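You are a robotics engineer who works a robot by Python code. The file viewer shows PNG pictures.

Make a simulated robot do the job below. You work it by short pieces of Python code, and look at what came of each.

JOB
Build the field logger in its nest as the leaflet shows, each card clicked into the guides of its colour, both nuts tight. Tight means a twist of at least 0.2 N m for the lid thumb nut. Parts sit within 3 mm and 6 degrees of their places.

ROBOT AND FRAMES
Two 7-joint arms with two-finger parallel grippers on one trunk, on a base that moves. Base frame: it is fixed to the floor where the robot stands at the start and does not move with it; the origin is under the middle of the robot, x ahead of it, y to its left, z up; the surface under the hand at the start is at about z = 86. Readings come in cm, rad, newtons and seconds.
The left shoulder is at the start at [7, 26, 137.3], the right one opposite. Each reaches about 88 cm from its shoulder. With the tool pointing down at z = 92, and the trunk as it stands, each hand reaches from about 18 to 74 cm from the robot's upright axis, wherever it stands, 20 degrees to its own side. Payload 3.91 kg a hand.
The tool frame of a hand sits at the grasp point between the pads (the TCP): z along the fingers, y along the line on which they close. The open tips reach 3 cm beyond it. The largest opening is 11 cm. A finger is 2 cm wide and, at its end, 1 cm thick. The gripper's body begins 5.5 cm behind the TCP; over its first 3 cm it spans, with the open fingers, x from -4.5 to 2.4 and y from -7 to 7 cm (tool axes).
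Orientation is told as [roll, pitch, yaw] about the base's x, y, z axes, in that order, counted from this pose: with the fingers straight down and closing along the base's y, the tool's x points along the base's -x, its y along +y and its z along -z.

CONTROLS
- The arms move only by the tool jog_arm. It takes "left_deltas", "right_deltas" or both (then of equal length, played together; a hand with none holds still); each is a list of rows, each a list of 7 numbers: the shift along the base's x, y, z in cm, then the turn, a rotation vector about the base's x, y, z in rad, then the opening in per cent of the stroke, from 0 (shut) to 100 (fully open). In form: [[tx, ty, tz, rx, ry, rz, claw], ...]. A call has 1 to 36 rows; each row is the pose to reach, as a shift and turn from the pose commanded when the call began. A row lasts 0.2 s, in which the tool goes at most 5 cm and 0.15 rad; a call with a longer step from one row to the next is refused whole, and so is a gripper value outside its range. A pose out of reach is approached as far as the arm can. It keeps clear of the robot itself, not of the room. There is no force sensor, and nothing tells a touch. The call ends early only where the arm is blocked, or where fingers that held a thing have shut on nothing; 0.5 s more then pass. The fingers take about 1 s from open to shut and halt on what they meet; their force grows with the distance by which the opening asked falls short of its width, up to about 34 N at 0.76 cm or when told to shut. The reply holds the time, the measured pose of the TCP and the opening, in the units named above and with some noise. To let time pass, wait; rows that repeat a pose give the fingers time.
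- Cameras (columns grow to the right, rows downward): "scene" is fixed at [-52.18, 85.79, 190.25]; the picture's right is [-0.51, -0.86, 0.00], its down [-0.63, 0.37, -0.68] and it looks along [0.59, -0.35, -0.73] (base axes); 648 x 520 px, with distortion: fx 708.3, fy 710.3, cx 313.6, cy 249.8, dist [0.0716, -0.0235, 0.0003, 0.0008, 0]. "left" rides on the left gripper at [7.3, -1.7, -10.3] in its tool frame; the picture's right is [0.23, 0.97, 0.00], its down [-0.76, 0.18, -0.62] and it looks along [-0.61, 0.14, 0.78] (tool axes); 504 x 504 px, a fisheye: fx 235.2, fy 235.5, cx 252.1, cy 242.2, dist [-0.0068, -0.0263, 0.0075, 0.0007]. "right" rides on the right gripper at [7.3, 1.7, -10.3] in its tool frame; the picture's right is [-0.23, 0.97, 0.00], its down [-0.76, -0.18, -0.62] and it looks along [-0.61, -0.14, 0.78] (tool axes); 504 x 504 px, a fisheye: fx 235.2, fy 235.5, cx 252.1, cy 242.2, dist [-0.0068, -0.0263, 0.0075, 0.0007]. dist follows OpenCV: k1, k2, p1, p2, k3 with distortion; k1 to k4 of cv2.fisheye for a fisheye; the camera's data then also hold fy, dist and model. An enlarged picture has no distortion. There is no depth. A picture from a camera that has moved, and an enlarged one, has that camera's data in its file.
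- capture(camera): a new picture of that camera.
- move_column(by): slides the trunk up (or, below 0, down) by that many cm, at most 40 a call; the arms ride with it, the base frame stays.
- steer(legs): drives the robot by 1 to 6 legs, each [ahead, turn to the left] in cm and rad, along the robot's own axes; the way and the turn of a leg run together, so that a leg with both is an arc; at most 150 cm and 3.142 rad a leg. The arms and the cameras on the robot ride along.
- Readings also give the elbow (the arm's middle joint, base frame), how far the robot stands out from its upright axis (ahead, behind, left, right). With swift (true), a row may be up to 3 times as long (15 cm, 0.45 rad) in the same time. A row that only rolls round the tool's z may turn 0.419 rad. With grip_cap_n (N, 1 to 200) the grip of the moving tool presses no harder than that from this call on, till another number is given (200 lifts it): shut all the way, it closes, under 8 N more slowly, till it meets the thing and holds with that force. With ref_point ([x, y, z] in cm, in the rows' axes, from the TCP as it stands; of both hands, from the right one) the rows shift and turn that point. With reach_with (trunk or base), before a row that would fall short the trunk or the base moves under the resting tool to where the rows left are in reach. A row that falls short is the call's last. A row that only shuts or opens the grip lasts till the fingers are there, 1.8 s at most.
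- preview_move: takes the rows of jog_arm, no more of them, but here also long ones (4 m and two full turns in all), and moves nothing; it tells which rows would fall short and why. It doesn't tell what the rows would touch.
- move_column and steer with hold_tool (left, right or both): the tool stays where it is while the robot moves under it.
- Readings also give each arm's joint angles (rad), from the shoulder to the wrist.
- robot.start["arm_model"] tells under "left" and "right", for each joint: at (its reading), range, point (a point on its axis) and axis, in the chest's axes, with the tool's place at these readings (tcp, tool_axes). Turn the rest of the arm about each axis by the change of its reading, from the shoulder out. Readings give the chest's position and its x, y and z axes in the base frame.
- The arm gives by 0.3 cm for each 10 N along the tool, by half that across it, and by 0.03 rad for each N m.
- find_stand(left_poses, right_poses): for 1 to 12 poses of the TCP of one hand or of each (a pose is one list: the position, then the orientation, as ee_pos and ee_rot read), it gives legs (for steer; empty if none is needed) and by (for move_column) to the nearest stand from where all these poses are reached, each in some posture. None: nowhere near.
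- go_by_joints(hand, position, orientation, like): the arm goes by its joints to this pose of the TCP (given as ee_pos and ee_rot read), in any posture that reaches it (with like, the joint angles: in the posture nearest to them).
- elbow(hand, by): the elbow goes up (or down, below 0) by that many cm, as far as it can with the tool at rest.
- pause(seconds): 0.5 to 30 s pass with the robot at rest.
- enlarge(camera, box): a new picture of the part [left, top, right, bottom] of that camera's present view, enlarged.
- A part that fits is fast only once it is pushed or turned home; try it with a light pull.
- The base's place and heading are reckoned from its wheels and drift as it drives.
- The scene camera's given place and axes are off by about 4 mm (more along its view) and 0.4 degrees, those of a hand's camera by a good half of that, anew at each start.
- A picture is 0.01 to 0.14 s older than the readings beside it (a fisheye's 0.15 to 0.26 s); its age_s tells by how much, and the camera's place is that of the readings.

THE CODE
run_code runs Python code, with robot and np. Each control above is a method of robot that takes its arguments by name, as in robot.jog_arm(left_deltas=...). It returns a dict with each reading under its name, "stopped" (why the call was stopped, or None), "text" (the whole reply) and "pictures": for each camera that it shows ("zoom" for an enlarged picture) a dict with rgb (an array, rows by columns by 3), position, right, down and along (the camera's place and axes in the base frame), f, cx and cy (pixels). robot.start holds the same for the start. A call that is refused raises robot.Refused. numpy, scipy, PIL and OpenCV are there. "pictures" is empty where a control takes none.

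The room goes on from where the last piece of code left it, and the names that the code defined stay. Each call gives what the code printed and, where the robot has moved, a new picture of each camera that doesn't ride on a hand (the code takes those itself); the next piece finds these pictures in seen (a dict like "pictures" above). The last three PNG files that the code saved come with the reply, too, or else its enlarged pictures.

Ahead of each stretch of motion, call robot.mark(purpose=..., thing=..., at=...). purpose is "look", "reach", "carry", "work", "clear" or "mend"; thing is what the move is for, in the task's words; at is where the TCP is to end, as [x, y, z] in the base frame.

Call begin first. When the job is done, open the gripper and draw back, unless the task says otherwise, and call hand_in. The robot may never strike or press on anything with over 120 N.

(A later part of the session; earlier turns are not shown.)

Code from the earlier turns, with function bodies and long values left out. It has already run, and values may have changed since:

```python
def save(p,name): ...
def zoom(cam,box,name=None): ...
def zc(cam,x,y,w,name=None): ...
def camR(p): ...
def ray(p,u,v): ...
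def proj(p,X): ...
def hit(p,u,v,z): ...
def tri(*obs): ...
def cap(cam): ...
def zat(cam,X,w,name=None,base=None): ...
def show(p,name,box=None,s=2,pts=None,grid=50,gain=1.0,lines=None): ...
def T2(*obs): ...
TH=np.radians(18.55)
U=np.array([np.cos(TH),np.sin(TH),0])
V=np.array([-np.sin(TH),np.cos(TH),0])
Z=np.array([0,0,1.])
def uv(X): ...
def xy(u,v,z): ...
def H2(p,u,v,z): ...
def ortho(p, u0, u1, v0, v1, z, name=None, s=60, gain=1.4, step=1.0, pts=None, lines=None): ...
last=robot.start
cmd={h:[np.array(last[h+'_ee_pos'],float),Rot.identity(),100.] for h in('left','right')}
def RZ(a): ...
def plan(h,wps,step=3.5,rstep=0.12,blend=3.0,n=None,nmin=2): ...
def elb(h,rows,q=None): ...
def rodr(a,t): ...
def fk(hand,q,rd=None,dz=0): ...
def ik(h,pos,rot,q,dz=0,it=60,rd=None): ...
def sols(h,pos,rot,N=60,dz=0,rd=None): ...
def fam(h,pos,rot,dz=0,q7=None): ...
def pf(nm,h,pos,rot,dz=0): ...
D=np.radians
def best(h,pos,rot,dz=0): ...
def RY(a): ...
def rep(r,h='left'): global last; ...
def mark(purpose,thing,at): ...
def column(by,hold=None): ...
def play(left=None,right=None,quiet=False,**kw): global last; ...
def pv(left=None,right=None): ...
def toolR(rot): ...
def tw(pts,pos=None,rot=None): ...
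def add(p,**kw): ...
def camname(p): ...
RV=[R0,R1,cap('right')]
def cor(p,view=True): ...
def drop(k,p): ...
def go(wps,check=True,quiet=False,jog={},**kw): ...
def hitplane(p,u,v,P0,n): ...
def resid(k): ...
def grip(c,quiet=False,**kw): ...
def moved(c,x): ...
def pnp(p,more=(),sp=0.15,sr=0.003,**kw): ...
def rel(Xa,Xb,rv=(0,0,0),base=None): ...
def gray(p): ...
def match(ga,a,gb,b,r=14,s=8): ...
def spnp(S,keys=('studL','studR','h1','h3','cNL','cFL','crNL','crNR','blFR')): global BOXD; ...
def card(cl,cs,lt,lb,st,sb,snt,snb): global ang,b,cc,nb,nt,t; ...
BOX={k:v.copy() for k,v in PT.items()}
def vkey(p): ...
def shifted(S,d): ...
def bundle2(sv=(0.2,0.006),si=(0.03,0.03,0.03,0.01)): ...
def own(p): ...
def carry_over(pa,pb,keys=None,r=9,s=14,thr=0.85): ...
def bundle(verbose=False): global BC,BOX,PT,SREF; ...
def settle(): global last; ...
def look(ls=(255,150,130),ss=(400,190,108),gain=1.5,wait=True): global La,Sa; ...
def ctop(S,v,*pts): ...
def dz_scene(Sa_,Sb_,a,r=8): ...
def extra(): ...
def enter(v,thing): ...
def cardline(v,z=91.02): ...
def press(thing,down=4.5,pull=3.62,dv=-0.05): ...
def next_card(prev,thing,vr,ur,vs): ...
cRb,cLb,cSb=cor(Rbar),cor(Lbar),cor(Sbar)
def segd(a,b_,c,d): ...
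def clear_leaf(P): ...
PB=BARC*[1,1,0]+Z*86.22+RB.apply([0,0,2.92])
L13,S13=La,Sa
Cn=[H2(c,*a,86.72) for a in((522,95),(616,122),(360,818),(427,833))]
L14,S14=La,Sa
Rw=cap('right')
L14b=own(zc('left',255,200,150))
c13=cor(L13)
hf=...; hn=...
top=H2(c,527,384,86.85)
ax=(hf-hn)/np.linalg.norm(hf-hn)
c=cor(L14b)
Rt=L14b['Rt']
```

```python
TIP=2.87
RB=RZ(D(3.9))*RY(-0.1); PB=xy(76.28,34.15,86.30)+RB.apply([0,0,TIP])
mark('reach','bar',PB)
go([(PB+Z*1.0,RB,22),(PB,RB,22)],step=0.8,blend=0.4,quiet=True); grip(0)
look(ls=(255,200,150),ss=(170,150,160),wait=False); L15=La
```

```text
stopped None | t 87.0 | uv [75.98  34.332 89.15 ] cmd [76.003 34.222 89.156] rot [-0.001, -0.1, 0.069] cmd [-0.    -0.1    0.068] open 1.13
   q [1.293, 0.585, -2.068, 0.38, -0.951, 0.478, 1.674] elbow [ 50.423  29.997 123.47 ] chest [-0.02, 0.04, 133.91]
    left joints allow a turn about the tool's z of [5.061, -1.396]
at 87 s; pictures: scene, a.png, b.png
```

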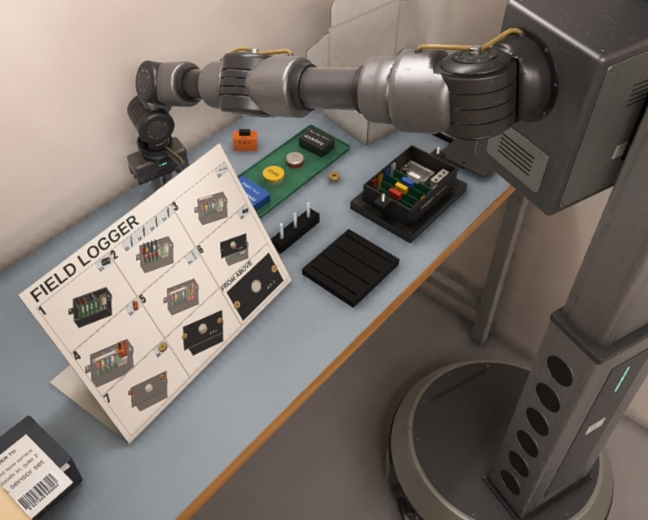

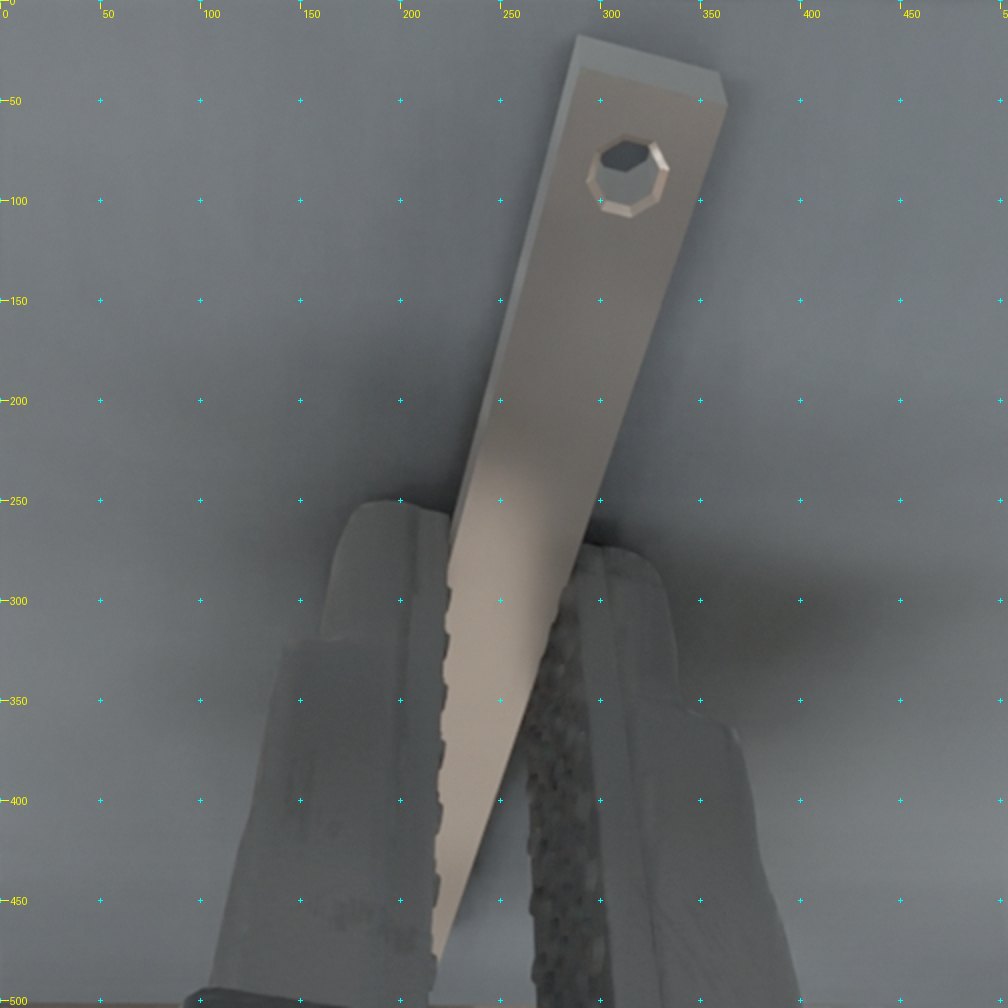

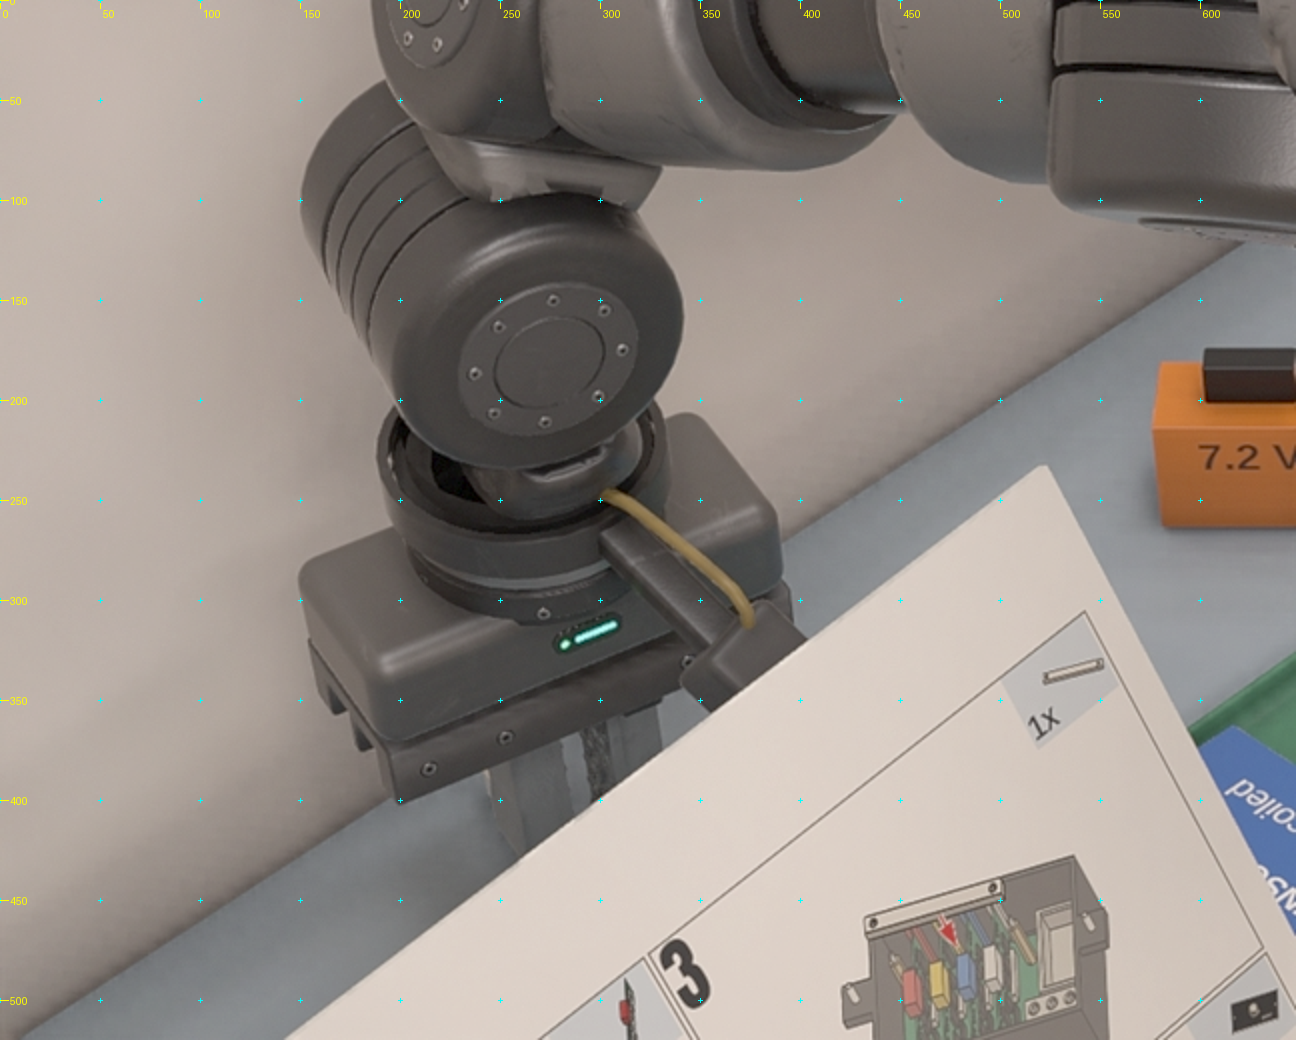

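```python
c=cor(L15); hn=H2(c,628,176,86.93); print(uv(hn))
barc=xy(76.28,34.15,86.13)
hov=rel(barc,xy(39.25,2.87,92.4),Z*(TH-np.pi/2-D(3.9)))
p0=cmd['left'][0]
wp=[(p0+xy(-1,0,6),RB),(xy(67,21,100),RZ(-.4)*RB),(xy(54,10,101),RZ(-.9)*RB),(hov[0]+Z*5,hov[1]),hov]
rows=plan('left',wp,step=3.5,blend=3)
for (q,e,er),rw in list(zip(elb('left',rows),rows))[::-1][::2][::-1]: print(uv(p0+rw[:3]),q,uv(e),round(er,2),round(clear_leaf(fk('left',q)[0]),1))
assert min(clear_leaf(fk('left',q)[0]) for q,e,er in elb('left',rows))>8.5
mark('carry','bar',hov[0]-Z*1.3)
go(wp,step=3.5,blend=3)
look(ls=(265,165,130),ss=(400,185,108)); L16,S16=La,Sa
R16=zc('right',192,42,84); RV.append(R16); show(R16,'c.png',gain=1.5)
```

```text
[71.593 35.338 86.93 ]
[75.323 34.166 93.05 ] [ 1.375  0.726 -1.876  0.641 -1.082  0.246  1.65 ] [ 50.119  34.792 127.129] 0.0 11.8
[72.743 30.489 96.524] [ 1.446  0.844 -1.79   1.015 -1.163  0.079  1.73 ] [ 48.923  38.722 129.85 ] 0.0 14.2
[69.452 25.052 98.516] [ 1.484  0.869 -1.759  1.291 -1.215 -0.004  1.792] [ 48.653  39.516 131.026] 0.0 15.4
[ 65.669  19.93  100.065] [ 1.51   0.858 -1.74   1.514 -1.258 -0.052  1.841] [ 48.908  39.112 131.75 ] 0.0 16.7
[ 60.631  15.611 100.49 ] [ 1.512  0.838 -1.732  1.735 -1.28  -0.1    1.88 ] [ 49.243  38.416 131.802] 0.0 17.4
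[ 55.544  11.333 100.873] [ 1.513  0.776 -1.729  1.915 -1.304 -0.138  1.921] [ 50.156  36.273 131.748] 0.0 18.2
[ 49.812   8.057 100.837] [ 1.504  0.699 -1.734  2.091 -1.325 -0.186  1.991] [ 51.09   33.509 131.341] 0.0 18.4
[ 43.774   5.256 100.602] [ 1.489  0.584 -1.748  2.247 -1.351 -0.24   2.09 ] [ 52.066  29.274 130.647] 0.0 18.5
[39.312  3.186 98.689] [ 1.436  0.464 -1.781  2.306 -1.363 -0.323  2.139] [ 52.364  24.887 128.533] 0.0 18.6
[39.25   3.157 95.426] [ 1.358  0.466 -1.808  2.238 -1.332 -0.4    2.058] [ 51.845  25.144 125.775] 0.0 16.4
stopped None | t 91.6 | uv [39.181  3.254 95.31 ] cmd [39.25   3.157 95.426] rot [-0.001, -0.104, -1.247] cmd [ 0.    -0.1   -1.247] open 1.13
   q [1.457, 0.442, -1.957, 2.248, -1.19, -0.398, 2.066] elbow [ 52.391  24.168 128.44 ] chest [0.06, -0.0, 133.72]
    left joints allow a turn about the tool's z of [5.061, -0.873]
at [39.194  3.261 95.33 ] cmd [39.25   3.157 95.426] open 1.13 rot [-0.002, -0.104, -1.247]
at 92 s; pictures: scene, a.png, b.png, c.png
```

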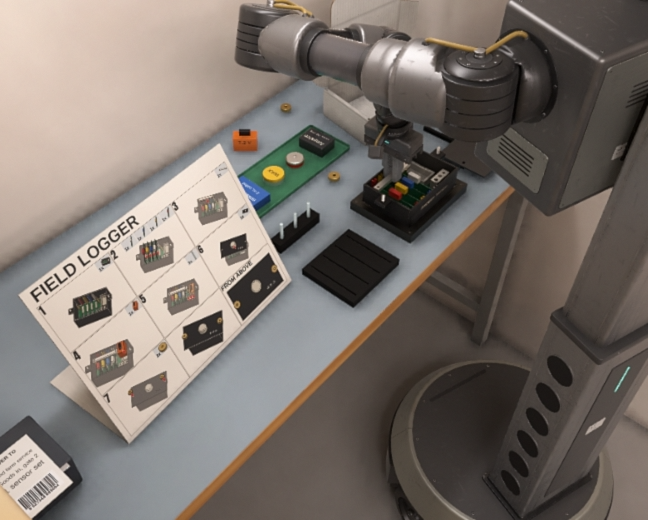

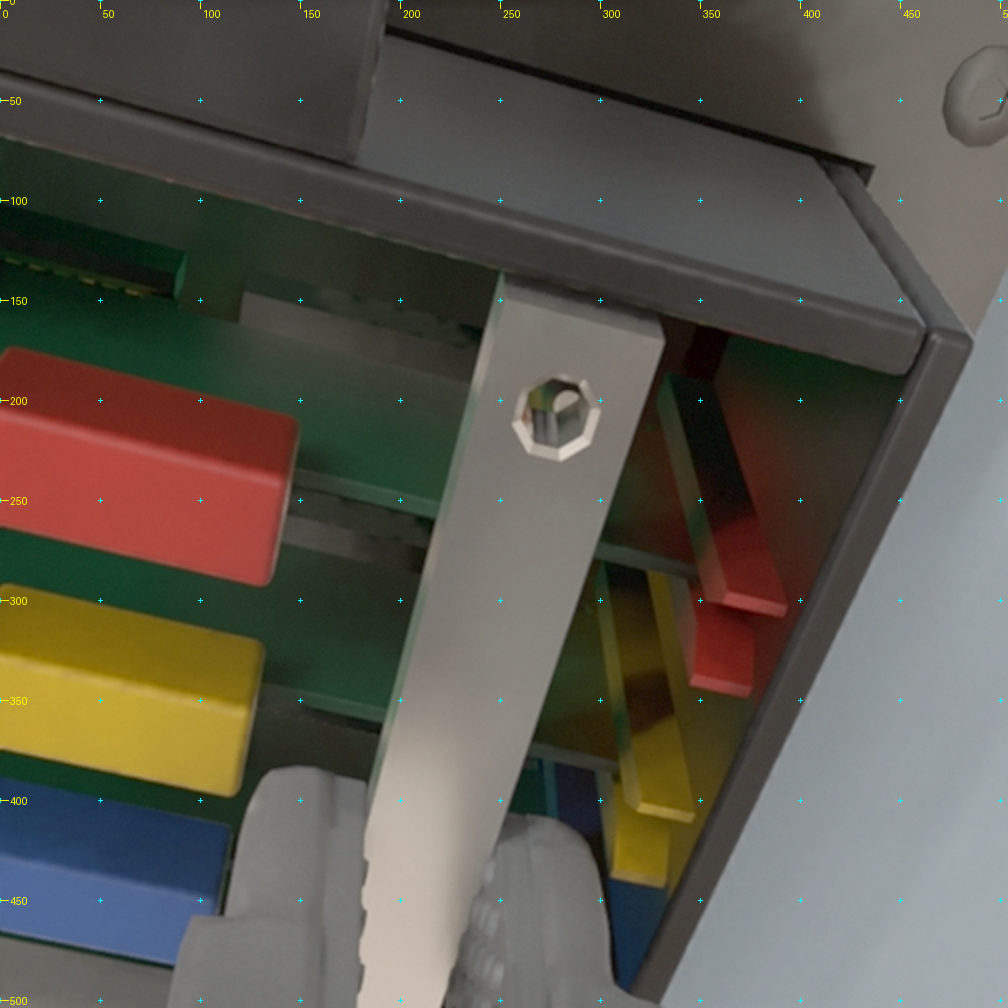

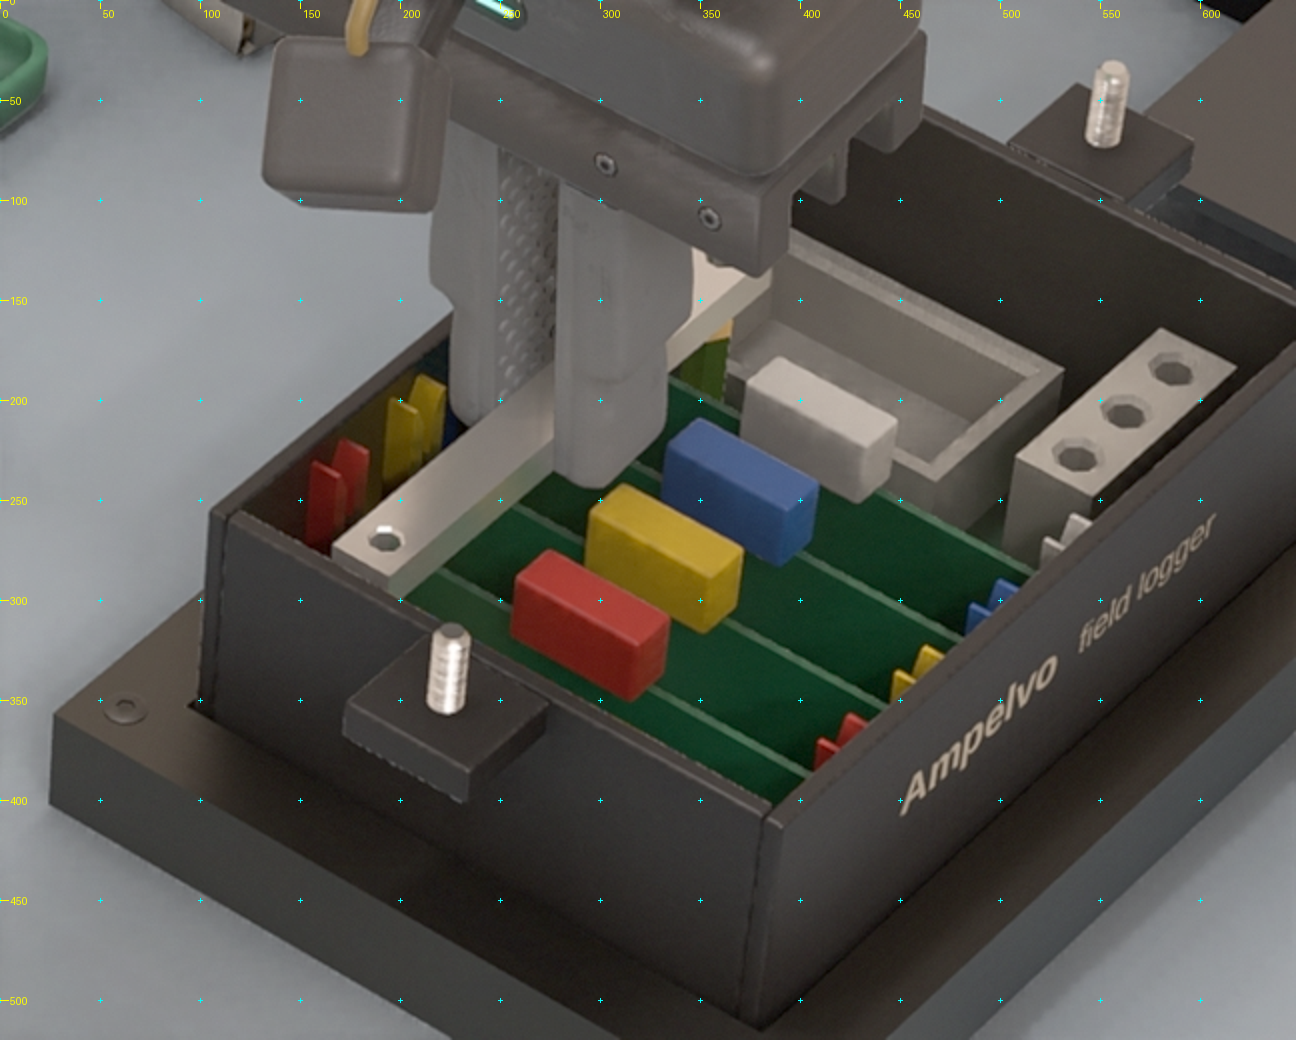

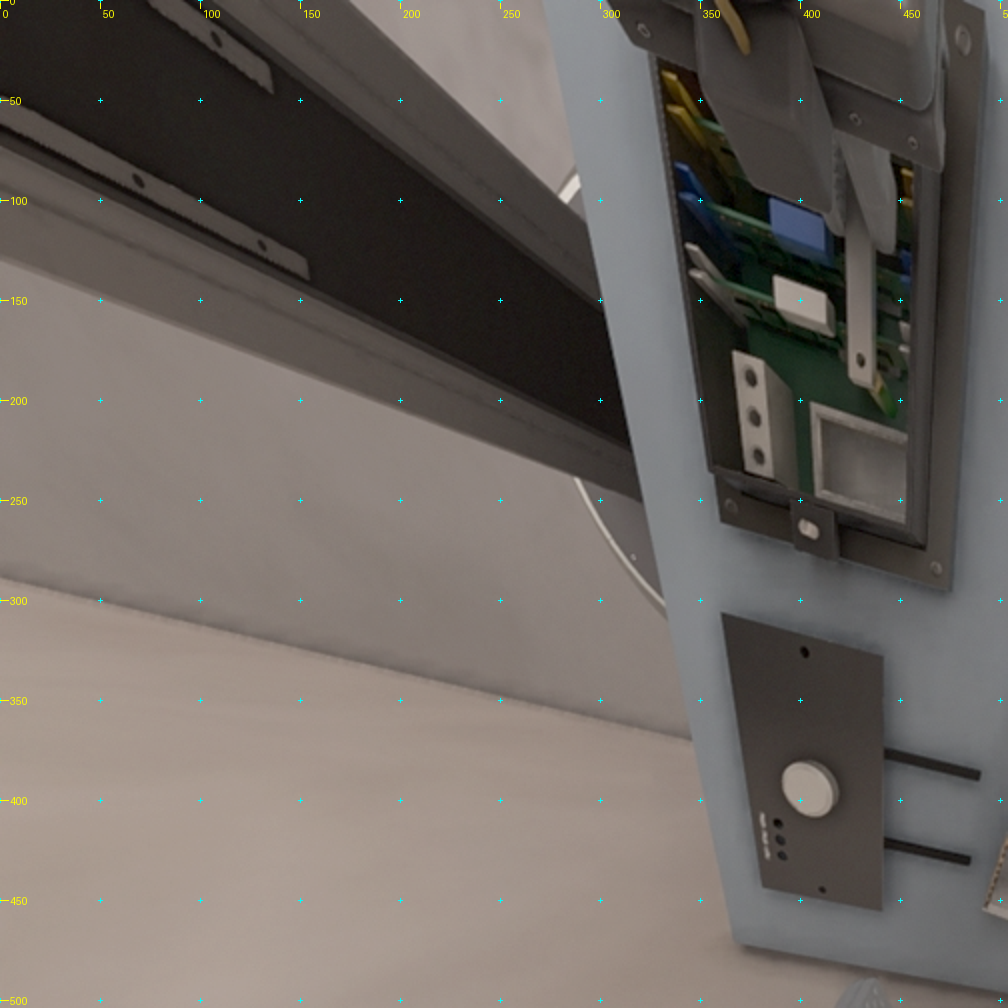

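```python
cs=spnp(S16)
cl=pnp(L16,postL=(567,402),grL=(724,601),grR=(690,683),gyL=(640,806),gyR=(613,876),cFL=(972,338))
hL,e=T2((cl,557,417),(cs,385,539)); print('hole',uv(hL),e,'post',uv(BOX['postL']),uv(BOX['postR']))
c1,e1=T2((cl,504,303),(cs,388,576)); c2,e2=T2((cl,664,341),(cs,333,544)); print(uv(c1),e1,uv(c2),e2)
for a in((664,341),(560,668),(502,846),(444,1000),(504,303),(430,580),(372,812)): print('edge',uv(H2(cl,*a,hL[2])))
for a in((388,576),(552,437),(668,343),(742,283)): print('scene edge',uv(hitplane(cs,*a,c1,U)))
show(cl,'a.png',box=(220,160,340,260),s=8,grid=20,gain=1.4,pts=[BOX['postL'],BOX['postL']*[1,1,0]+Z*hL[2]])
show(cs,'b.png',box=(150,100,400,320),s=4.5,grid=50,gain=1.4,lines=[[c1,c1-V*11.1],[c1-Z*.8,c1-V*11.1-Z*.8]])
show(cl,'c.png',gain=1.4,lines=[[c1,c1-V*11.1],[c2,c2-V*11.1]])
```

```text
box moved du,dv,dyaw [ 0.068  0.05  -0.001] ['studR', 'h1', 'h3', 'cFL', 'crNR', 'blFR'] rms px 0.10572523880501526
pnp left shift uv [-0.179  0.103 -0.155] rot [ 2.325  2.36  -1.633] res [-0.8  3.7 -0.3 -2.1  0.8 -3.2 -1.6  2.9 -1.  -2.1  2.2  0.2]
hole [39.035  7.78  92.874] [0.005 0.005] post [39.208  7.594 92.023] [39.232 -2.078 92.025]
[38.439  8.453 92.848] [0.016 0.016] [39.621  8.477 92.888] [0.006 0.006]
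edge [39.629  8.476 92.874]
edge [39.675  5.792 92.874]
edge [39.694  3.907 92.874]
edge [39.636  1.916 92.874]
edge [38.424  8.45  92.874]
edge [38.407  6.292 92.874]
edge [38.425  3.978 92.874]
scene edge [38.439  8.482 92.867]
scene edge [38.439  3.877 92.914]
scene edge [38.439  0.511 92.838]
scene edge [38.439 -1.68  92.79 ]
at 92 s; pictures: a.png, b.png, c.png
```

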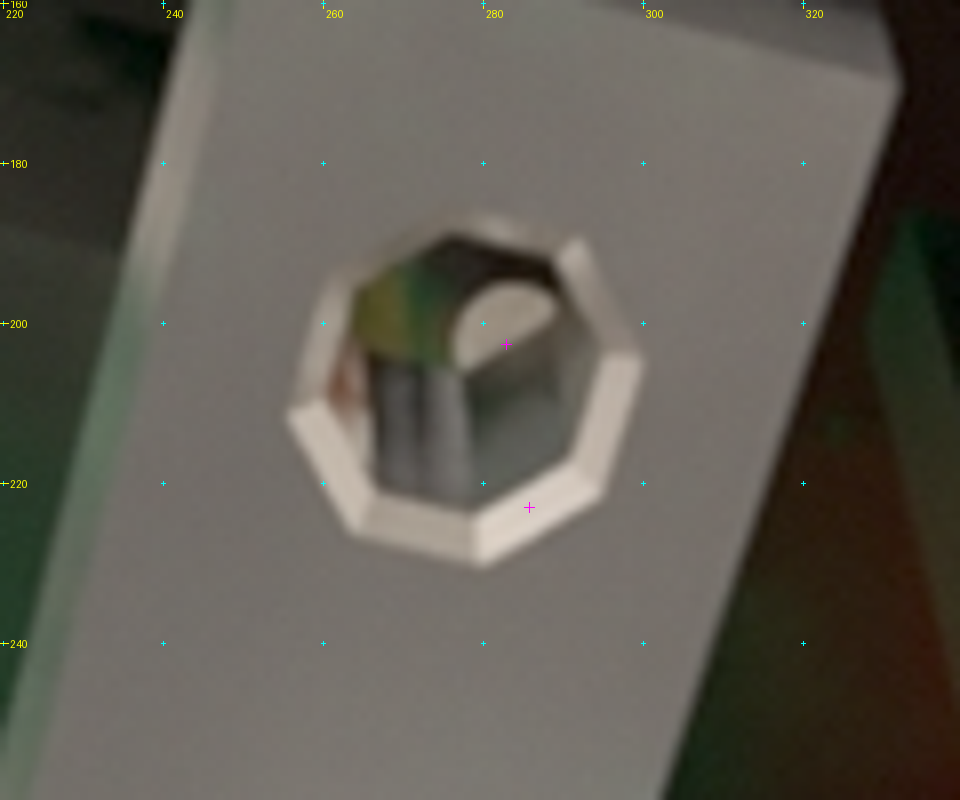

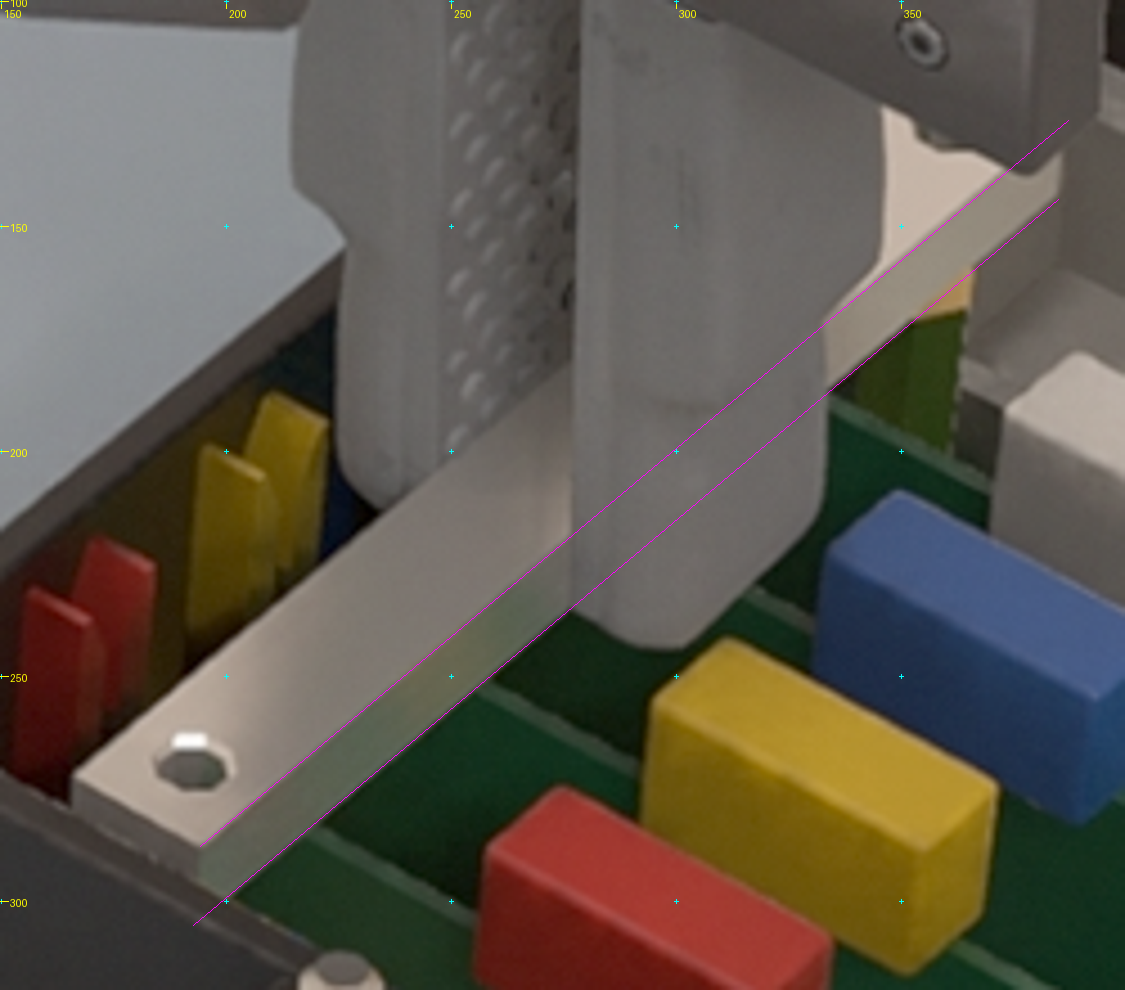

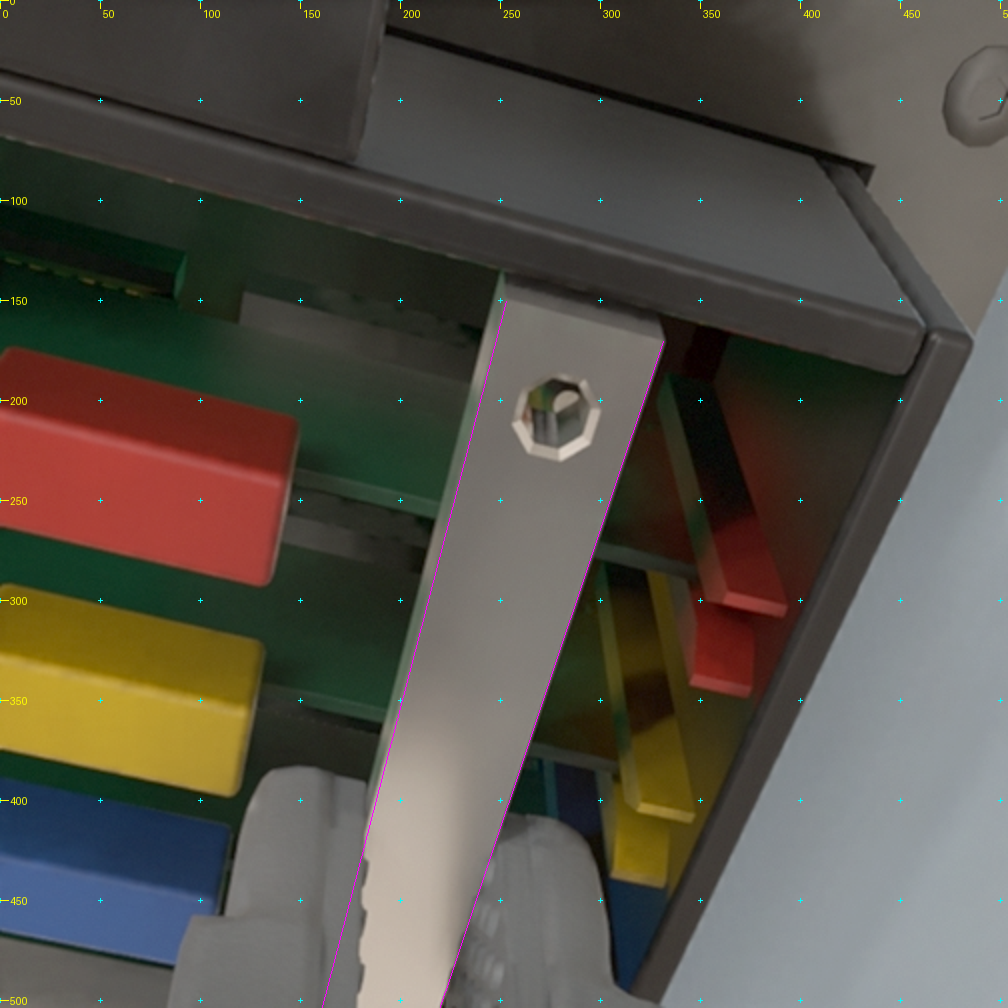

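```python
p0=cmd['left'][0]
mark('carry','bar',p0+xy(.18,-.16,-.95))
play([[*xy(*a),0,0,0,0] for a in((.1,-.09,.06),(.18,-.16,.06),(.18,-.16,-.05),(.18,-.16,-.25),(.18,-.16,-.5))],quiet=True)
look(ls=(265,165,130),ss=(400,185,108))
```

```text
at [39.316  2.903 94.97 ] cmd [39.43   2.997 94.926] open 1.13 rot [-0.003, -0.105, -1.245]
at 94 s; pictures: scene, a.png, b.png
```

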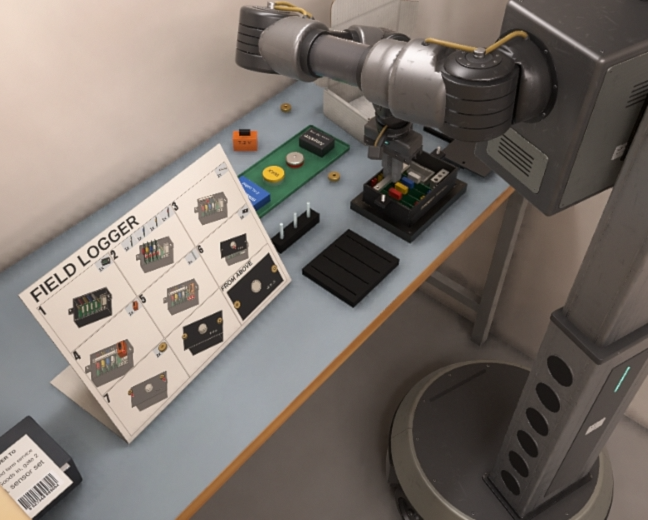

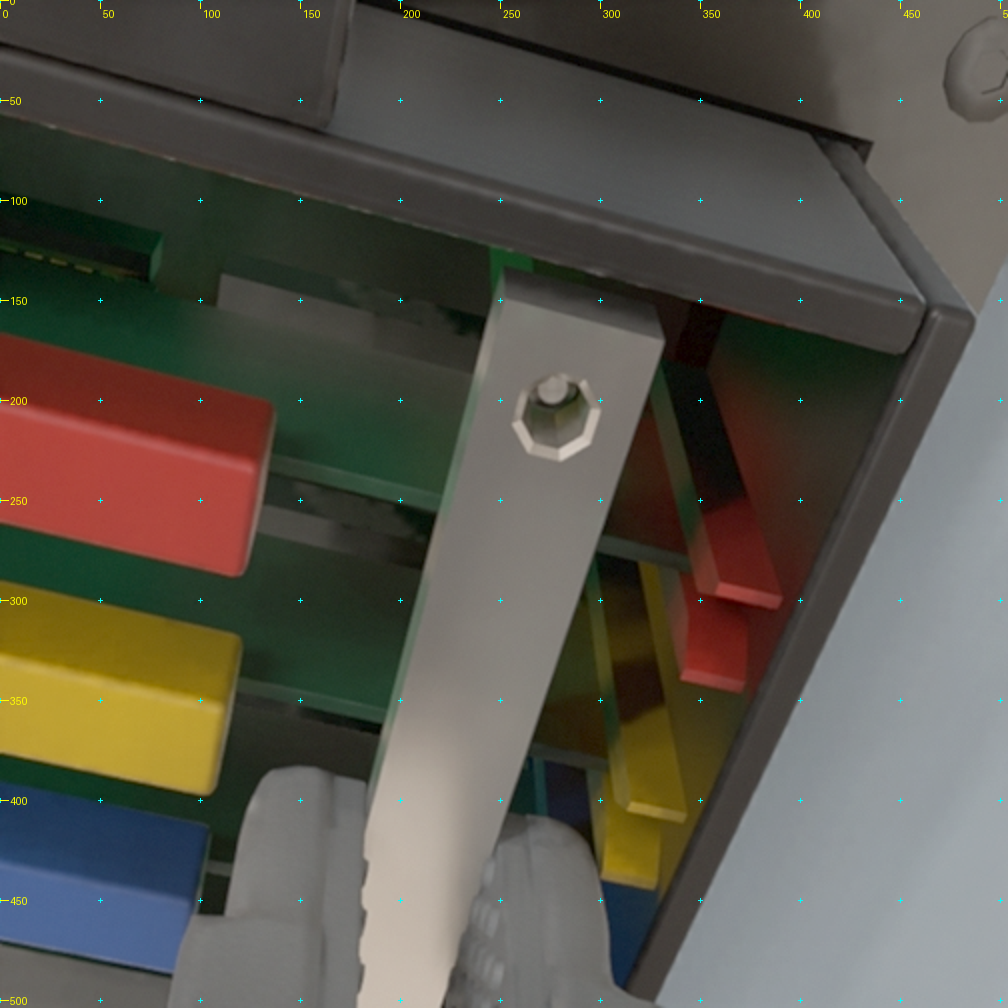

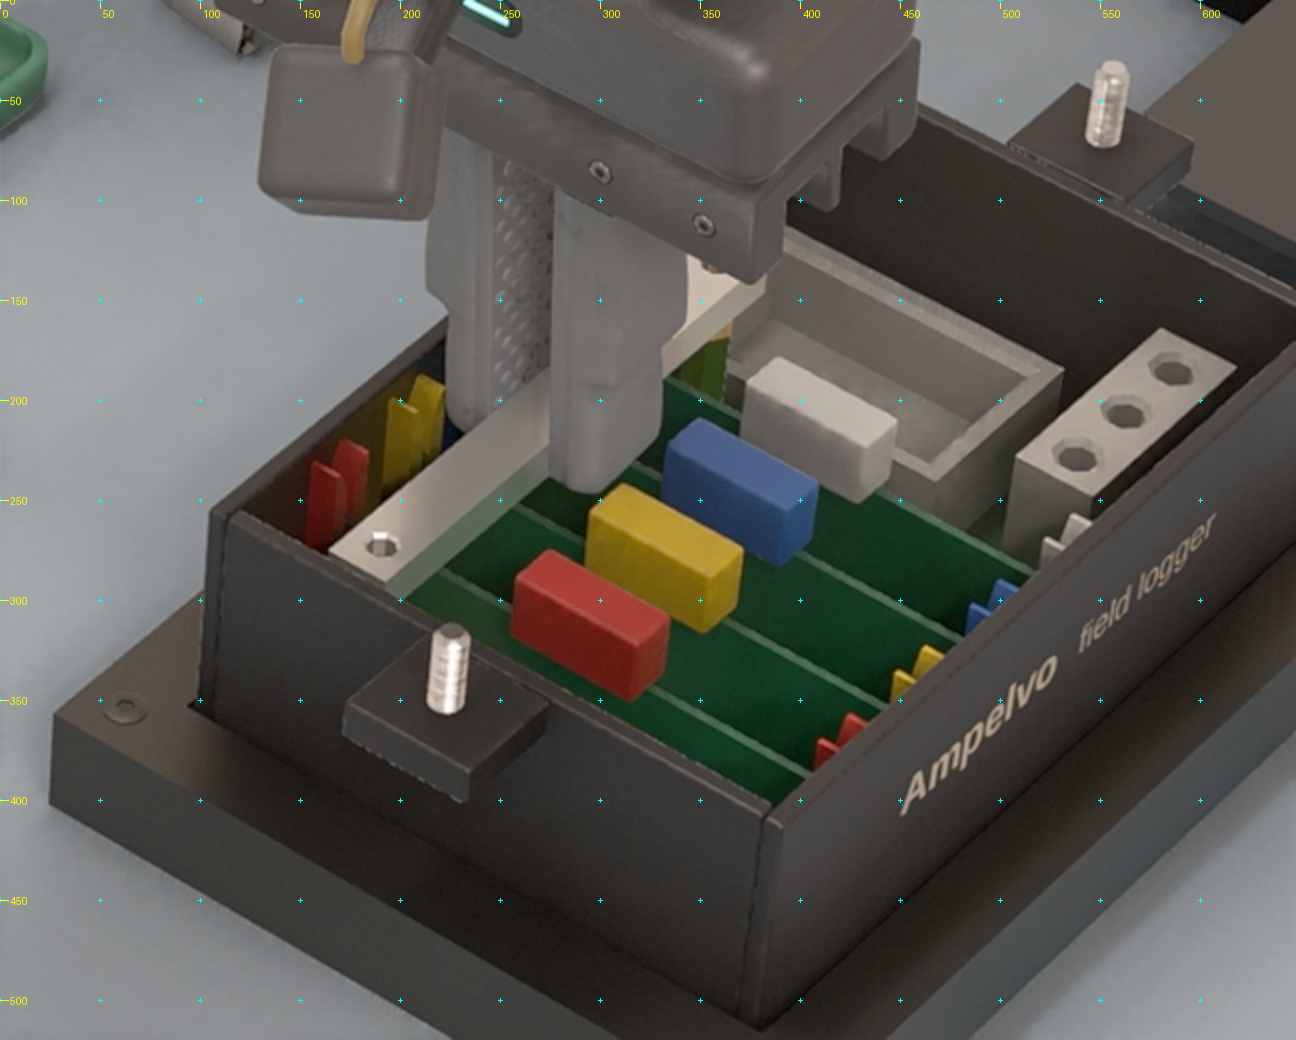

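```python
L17,S17=La,Sa
cs=spnp(S17)
cl=pnp(L17,postL=(553,388),grL=(718,593),grR=(681,679),gyL=(629,806),gyR=(603,877),cFL=(974,317))
hL,e=T2((cl,557,417),(cs,382,545)); print('hole',uv(hL),e)
for a in((385,539),(760,283),(668,343)): dz_scene(S16,S17,a,r=6)
show(cs,'b.png',box=(150,100,400,320),s=4.5,grid=50,gain=1.4)
show(cl,'a.png',box=(220,160,340,260),s=8,grid=20,gain=1.4,pts=[BOX['postL'],BOX['postL']*[1,1,0]+Z*hL[2]])
R17=zc('right',192,30,30); show(R17,'c.png',gain=1.5)
```

```text
box moved du,dv,dyaw [ 0.068  0.05  -0.001] ['studR', 'h1', 'h3', 'cFL', 'crNR', 'blFR'] rms px 0.11305231911030772
pnp left shift uv [-0.158  0.057 -0.045] rot [ 1.871  1.52  -2.31 ] res [-0.9  2.1 -1.9 -1.7  1.4 -3.7 -0.2  2.8 -1.1 -1.2  2.2  1.2]
hole [39.239  7.558 92.465] [0.002 0.002]
moved px [-1.646  2.942] score 0.9381032 (1 cm down = 21.5 px)
moved px [-2.641  3.484] score 0.9776867 (1 cm down = 21.5 px)
moved px [-2.148  3.024] score 0.985535 (1 cm down = 21.5 px)
at 94 s; pictures: b.png, a.png, c.png
```

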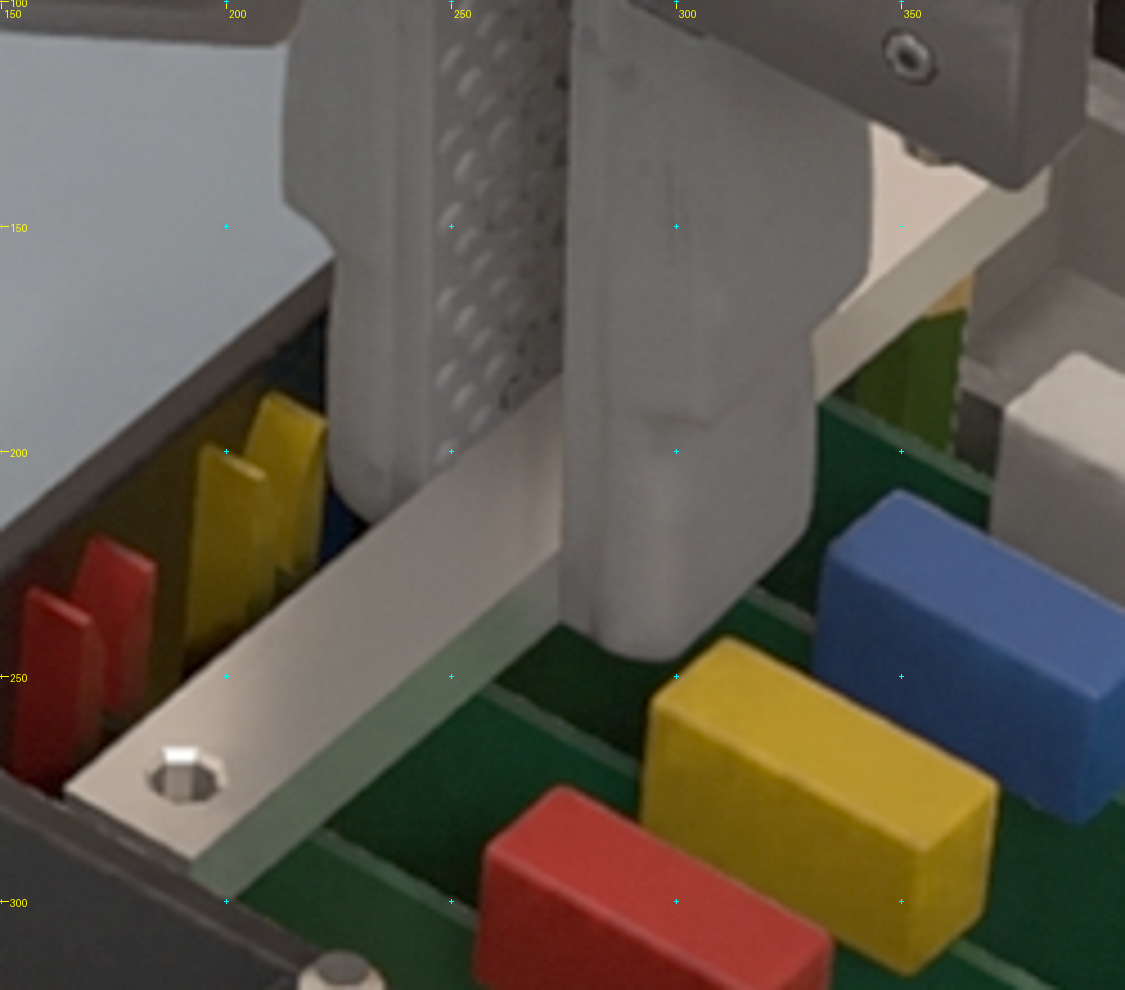

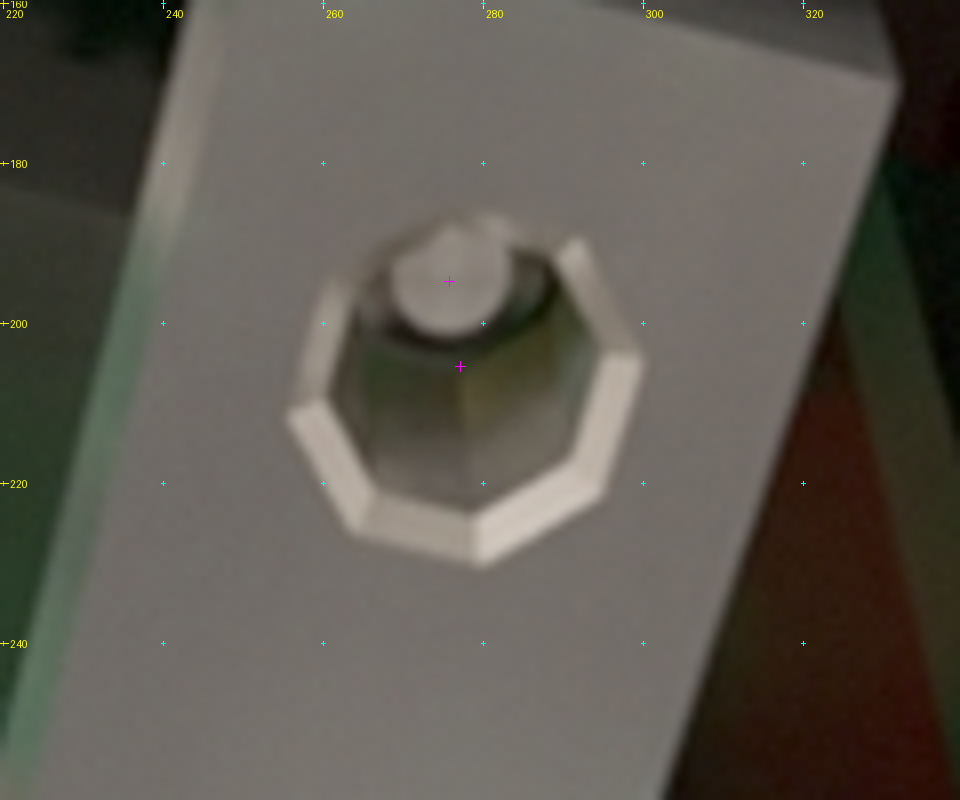

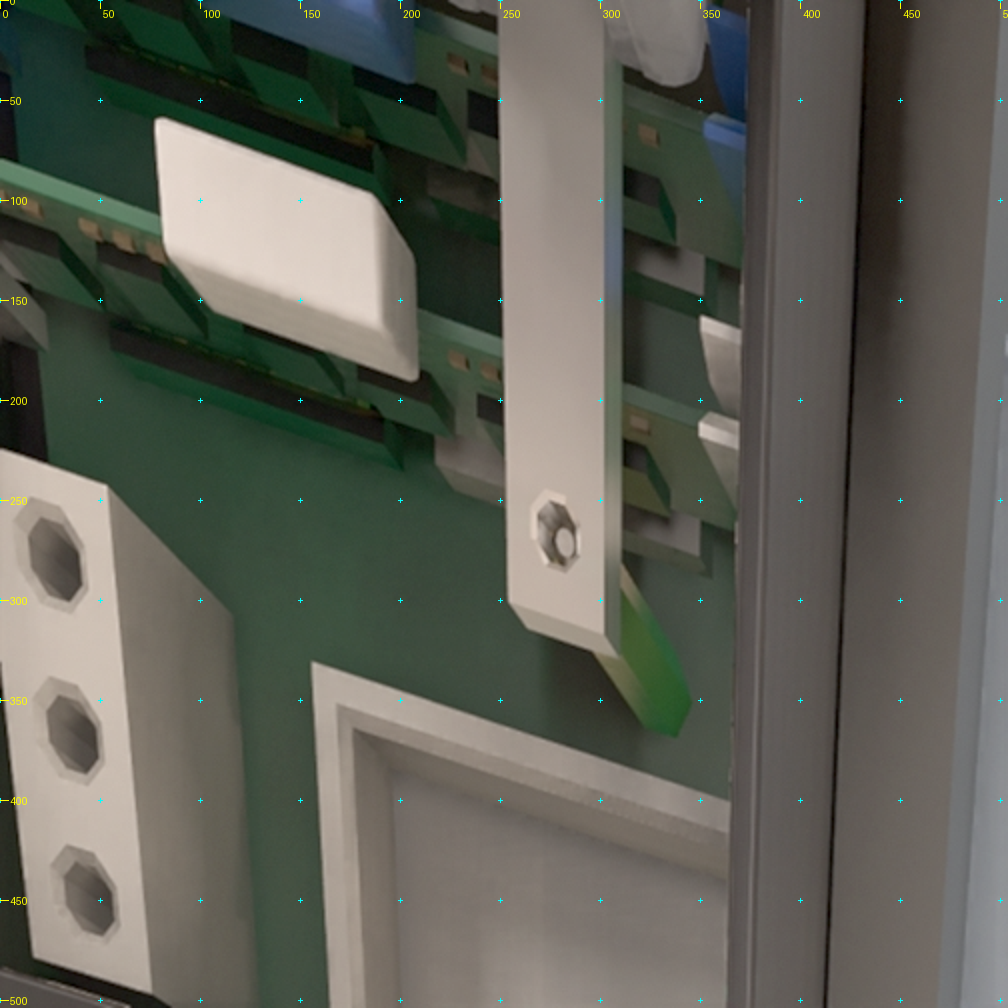

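```python
mark('work','bar',cmd['left'][0]+xy(-.03,.03,-.6))
play([[*xy(-.03,.03,z),0,0,0,0] for z in(-.2,-.45,-.7,-.9,-.9,-.62)],quiet=True)
look(ls=(265,165,130),ss=(400,185,108)); L18,S18=La,Sa
R18=zc('right',192,30,30); show(R18,'c.png',gain=1.5)
for a in((382,545),(755,290)): dz_scene(S17,S18,a,r=6)
```

```text
at [39.494  3.086 94.24 ] cmd [39.4    3.027 94.306] open 1.13 rot [-0.002, -0.103, -1.246]
moved px [ 0.632 12.266] score 0.8019067 (1 cm down = 21.5 px)
moved px [-1.342 12.979] score 0.9853285 (1 cm down = 21.5 px)
at 96 s; pictures: scene, a.png, b.png, c.png
```

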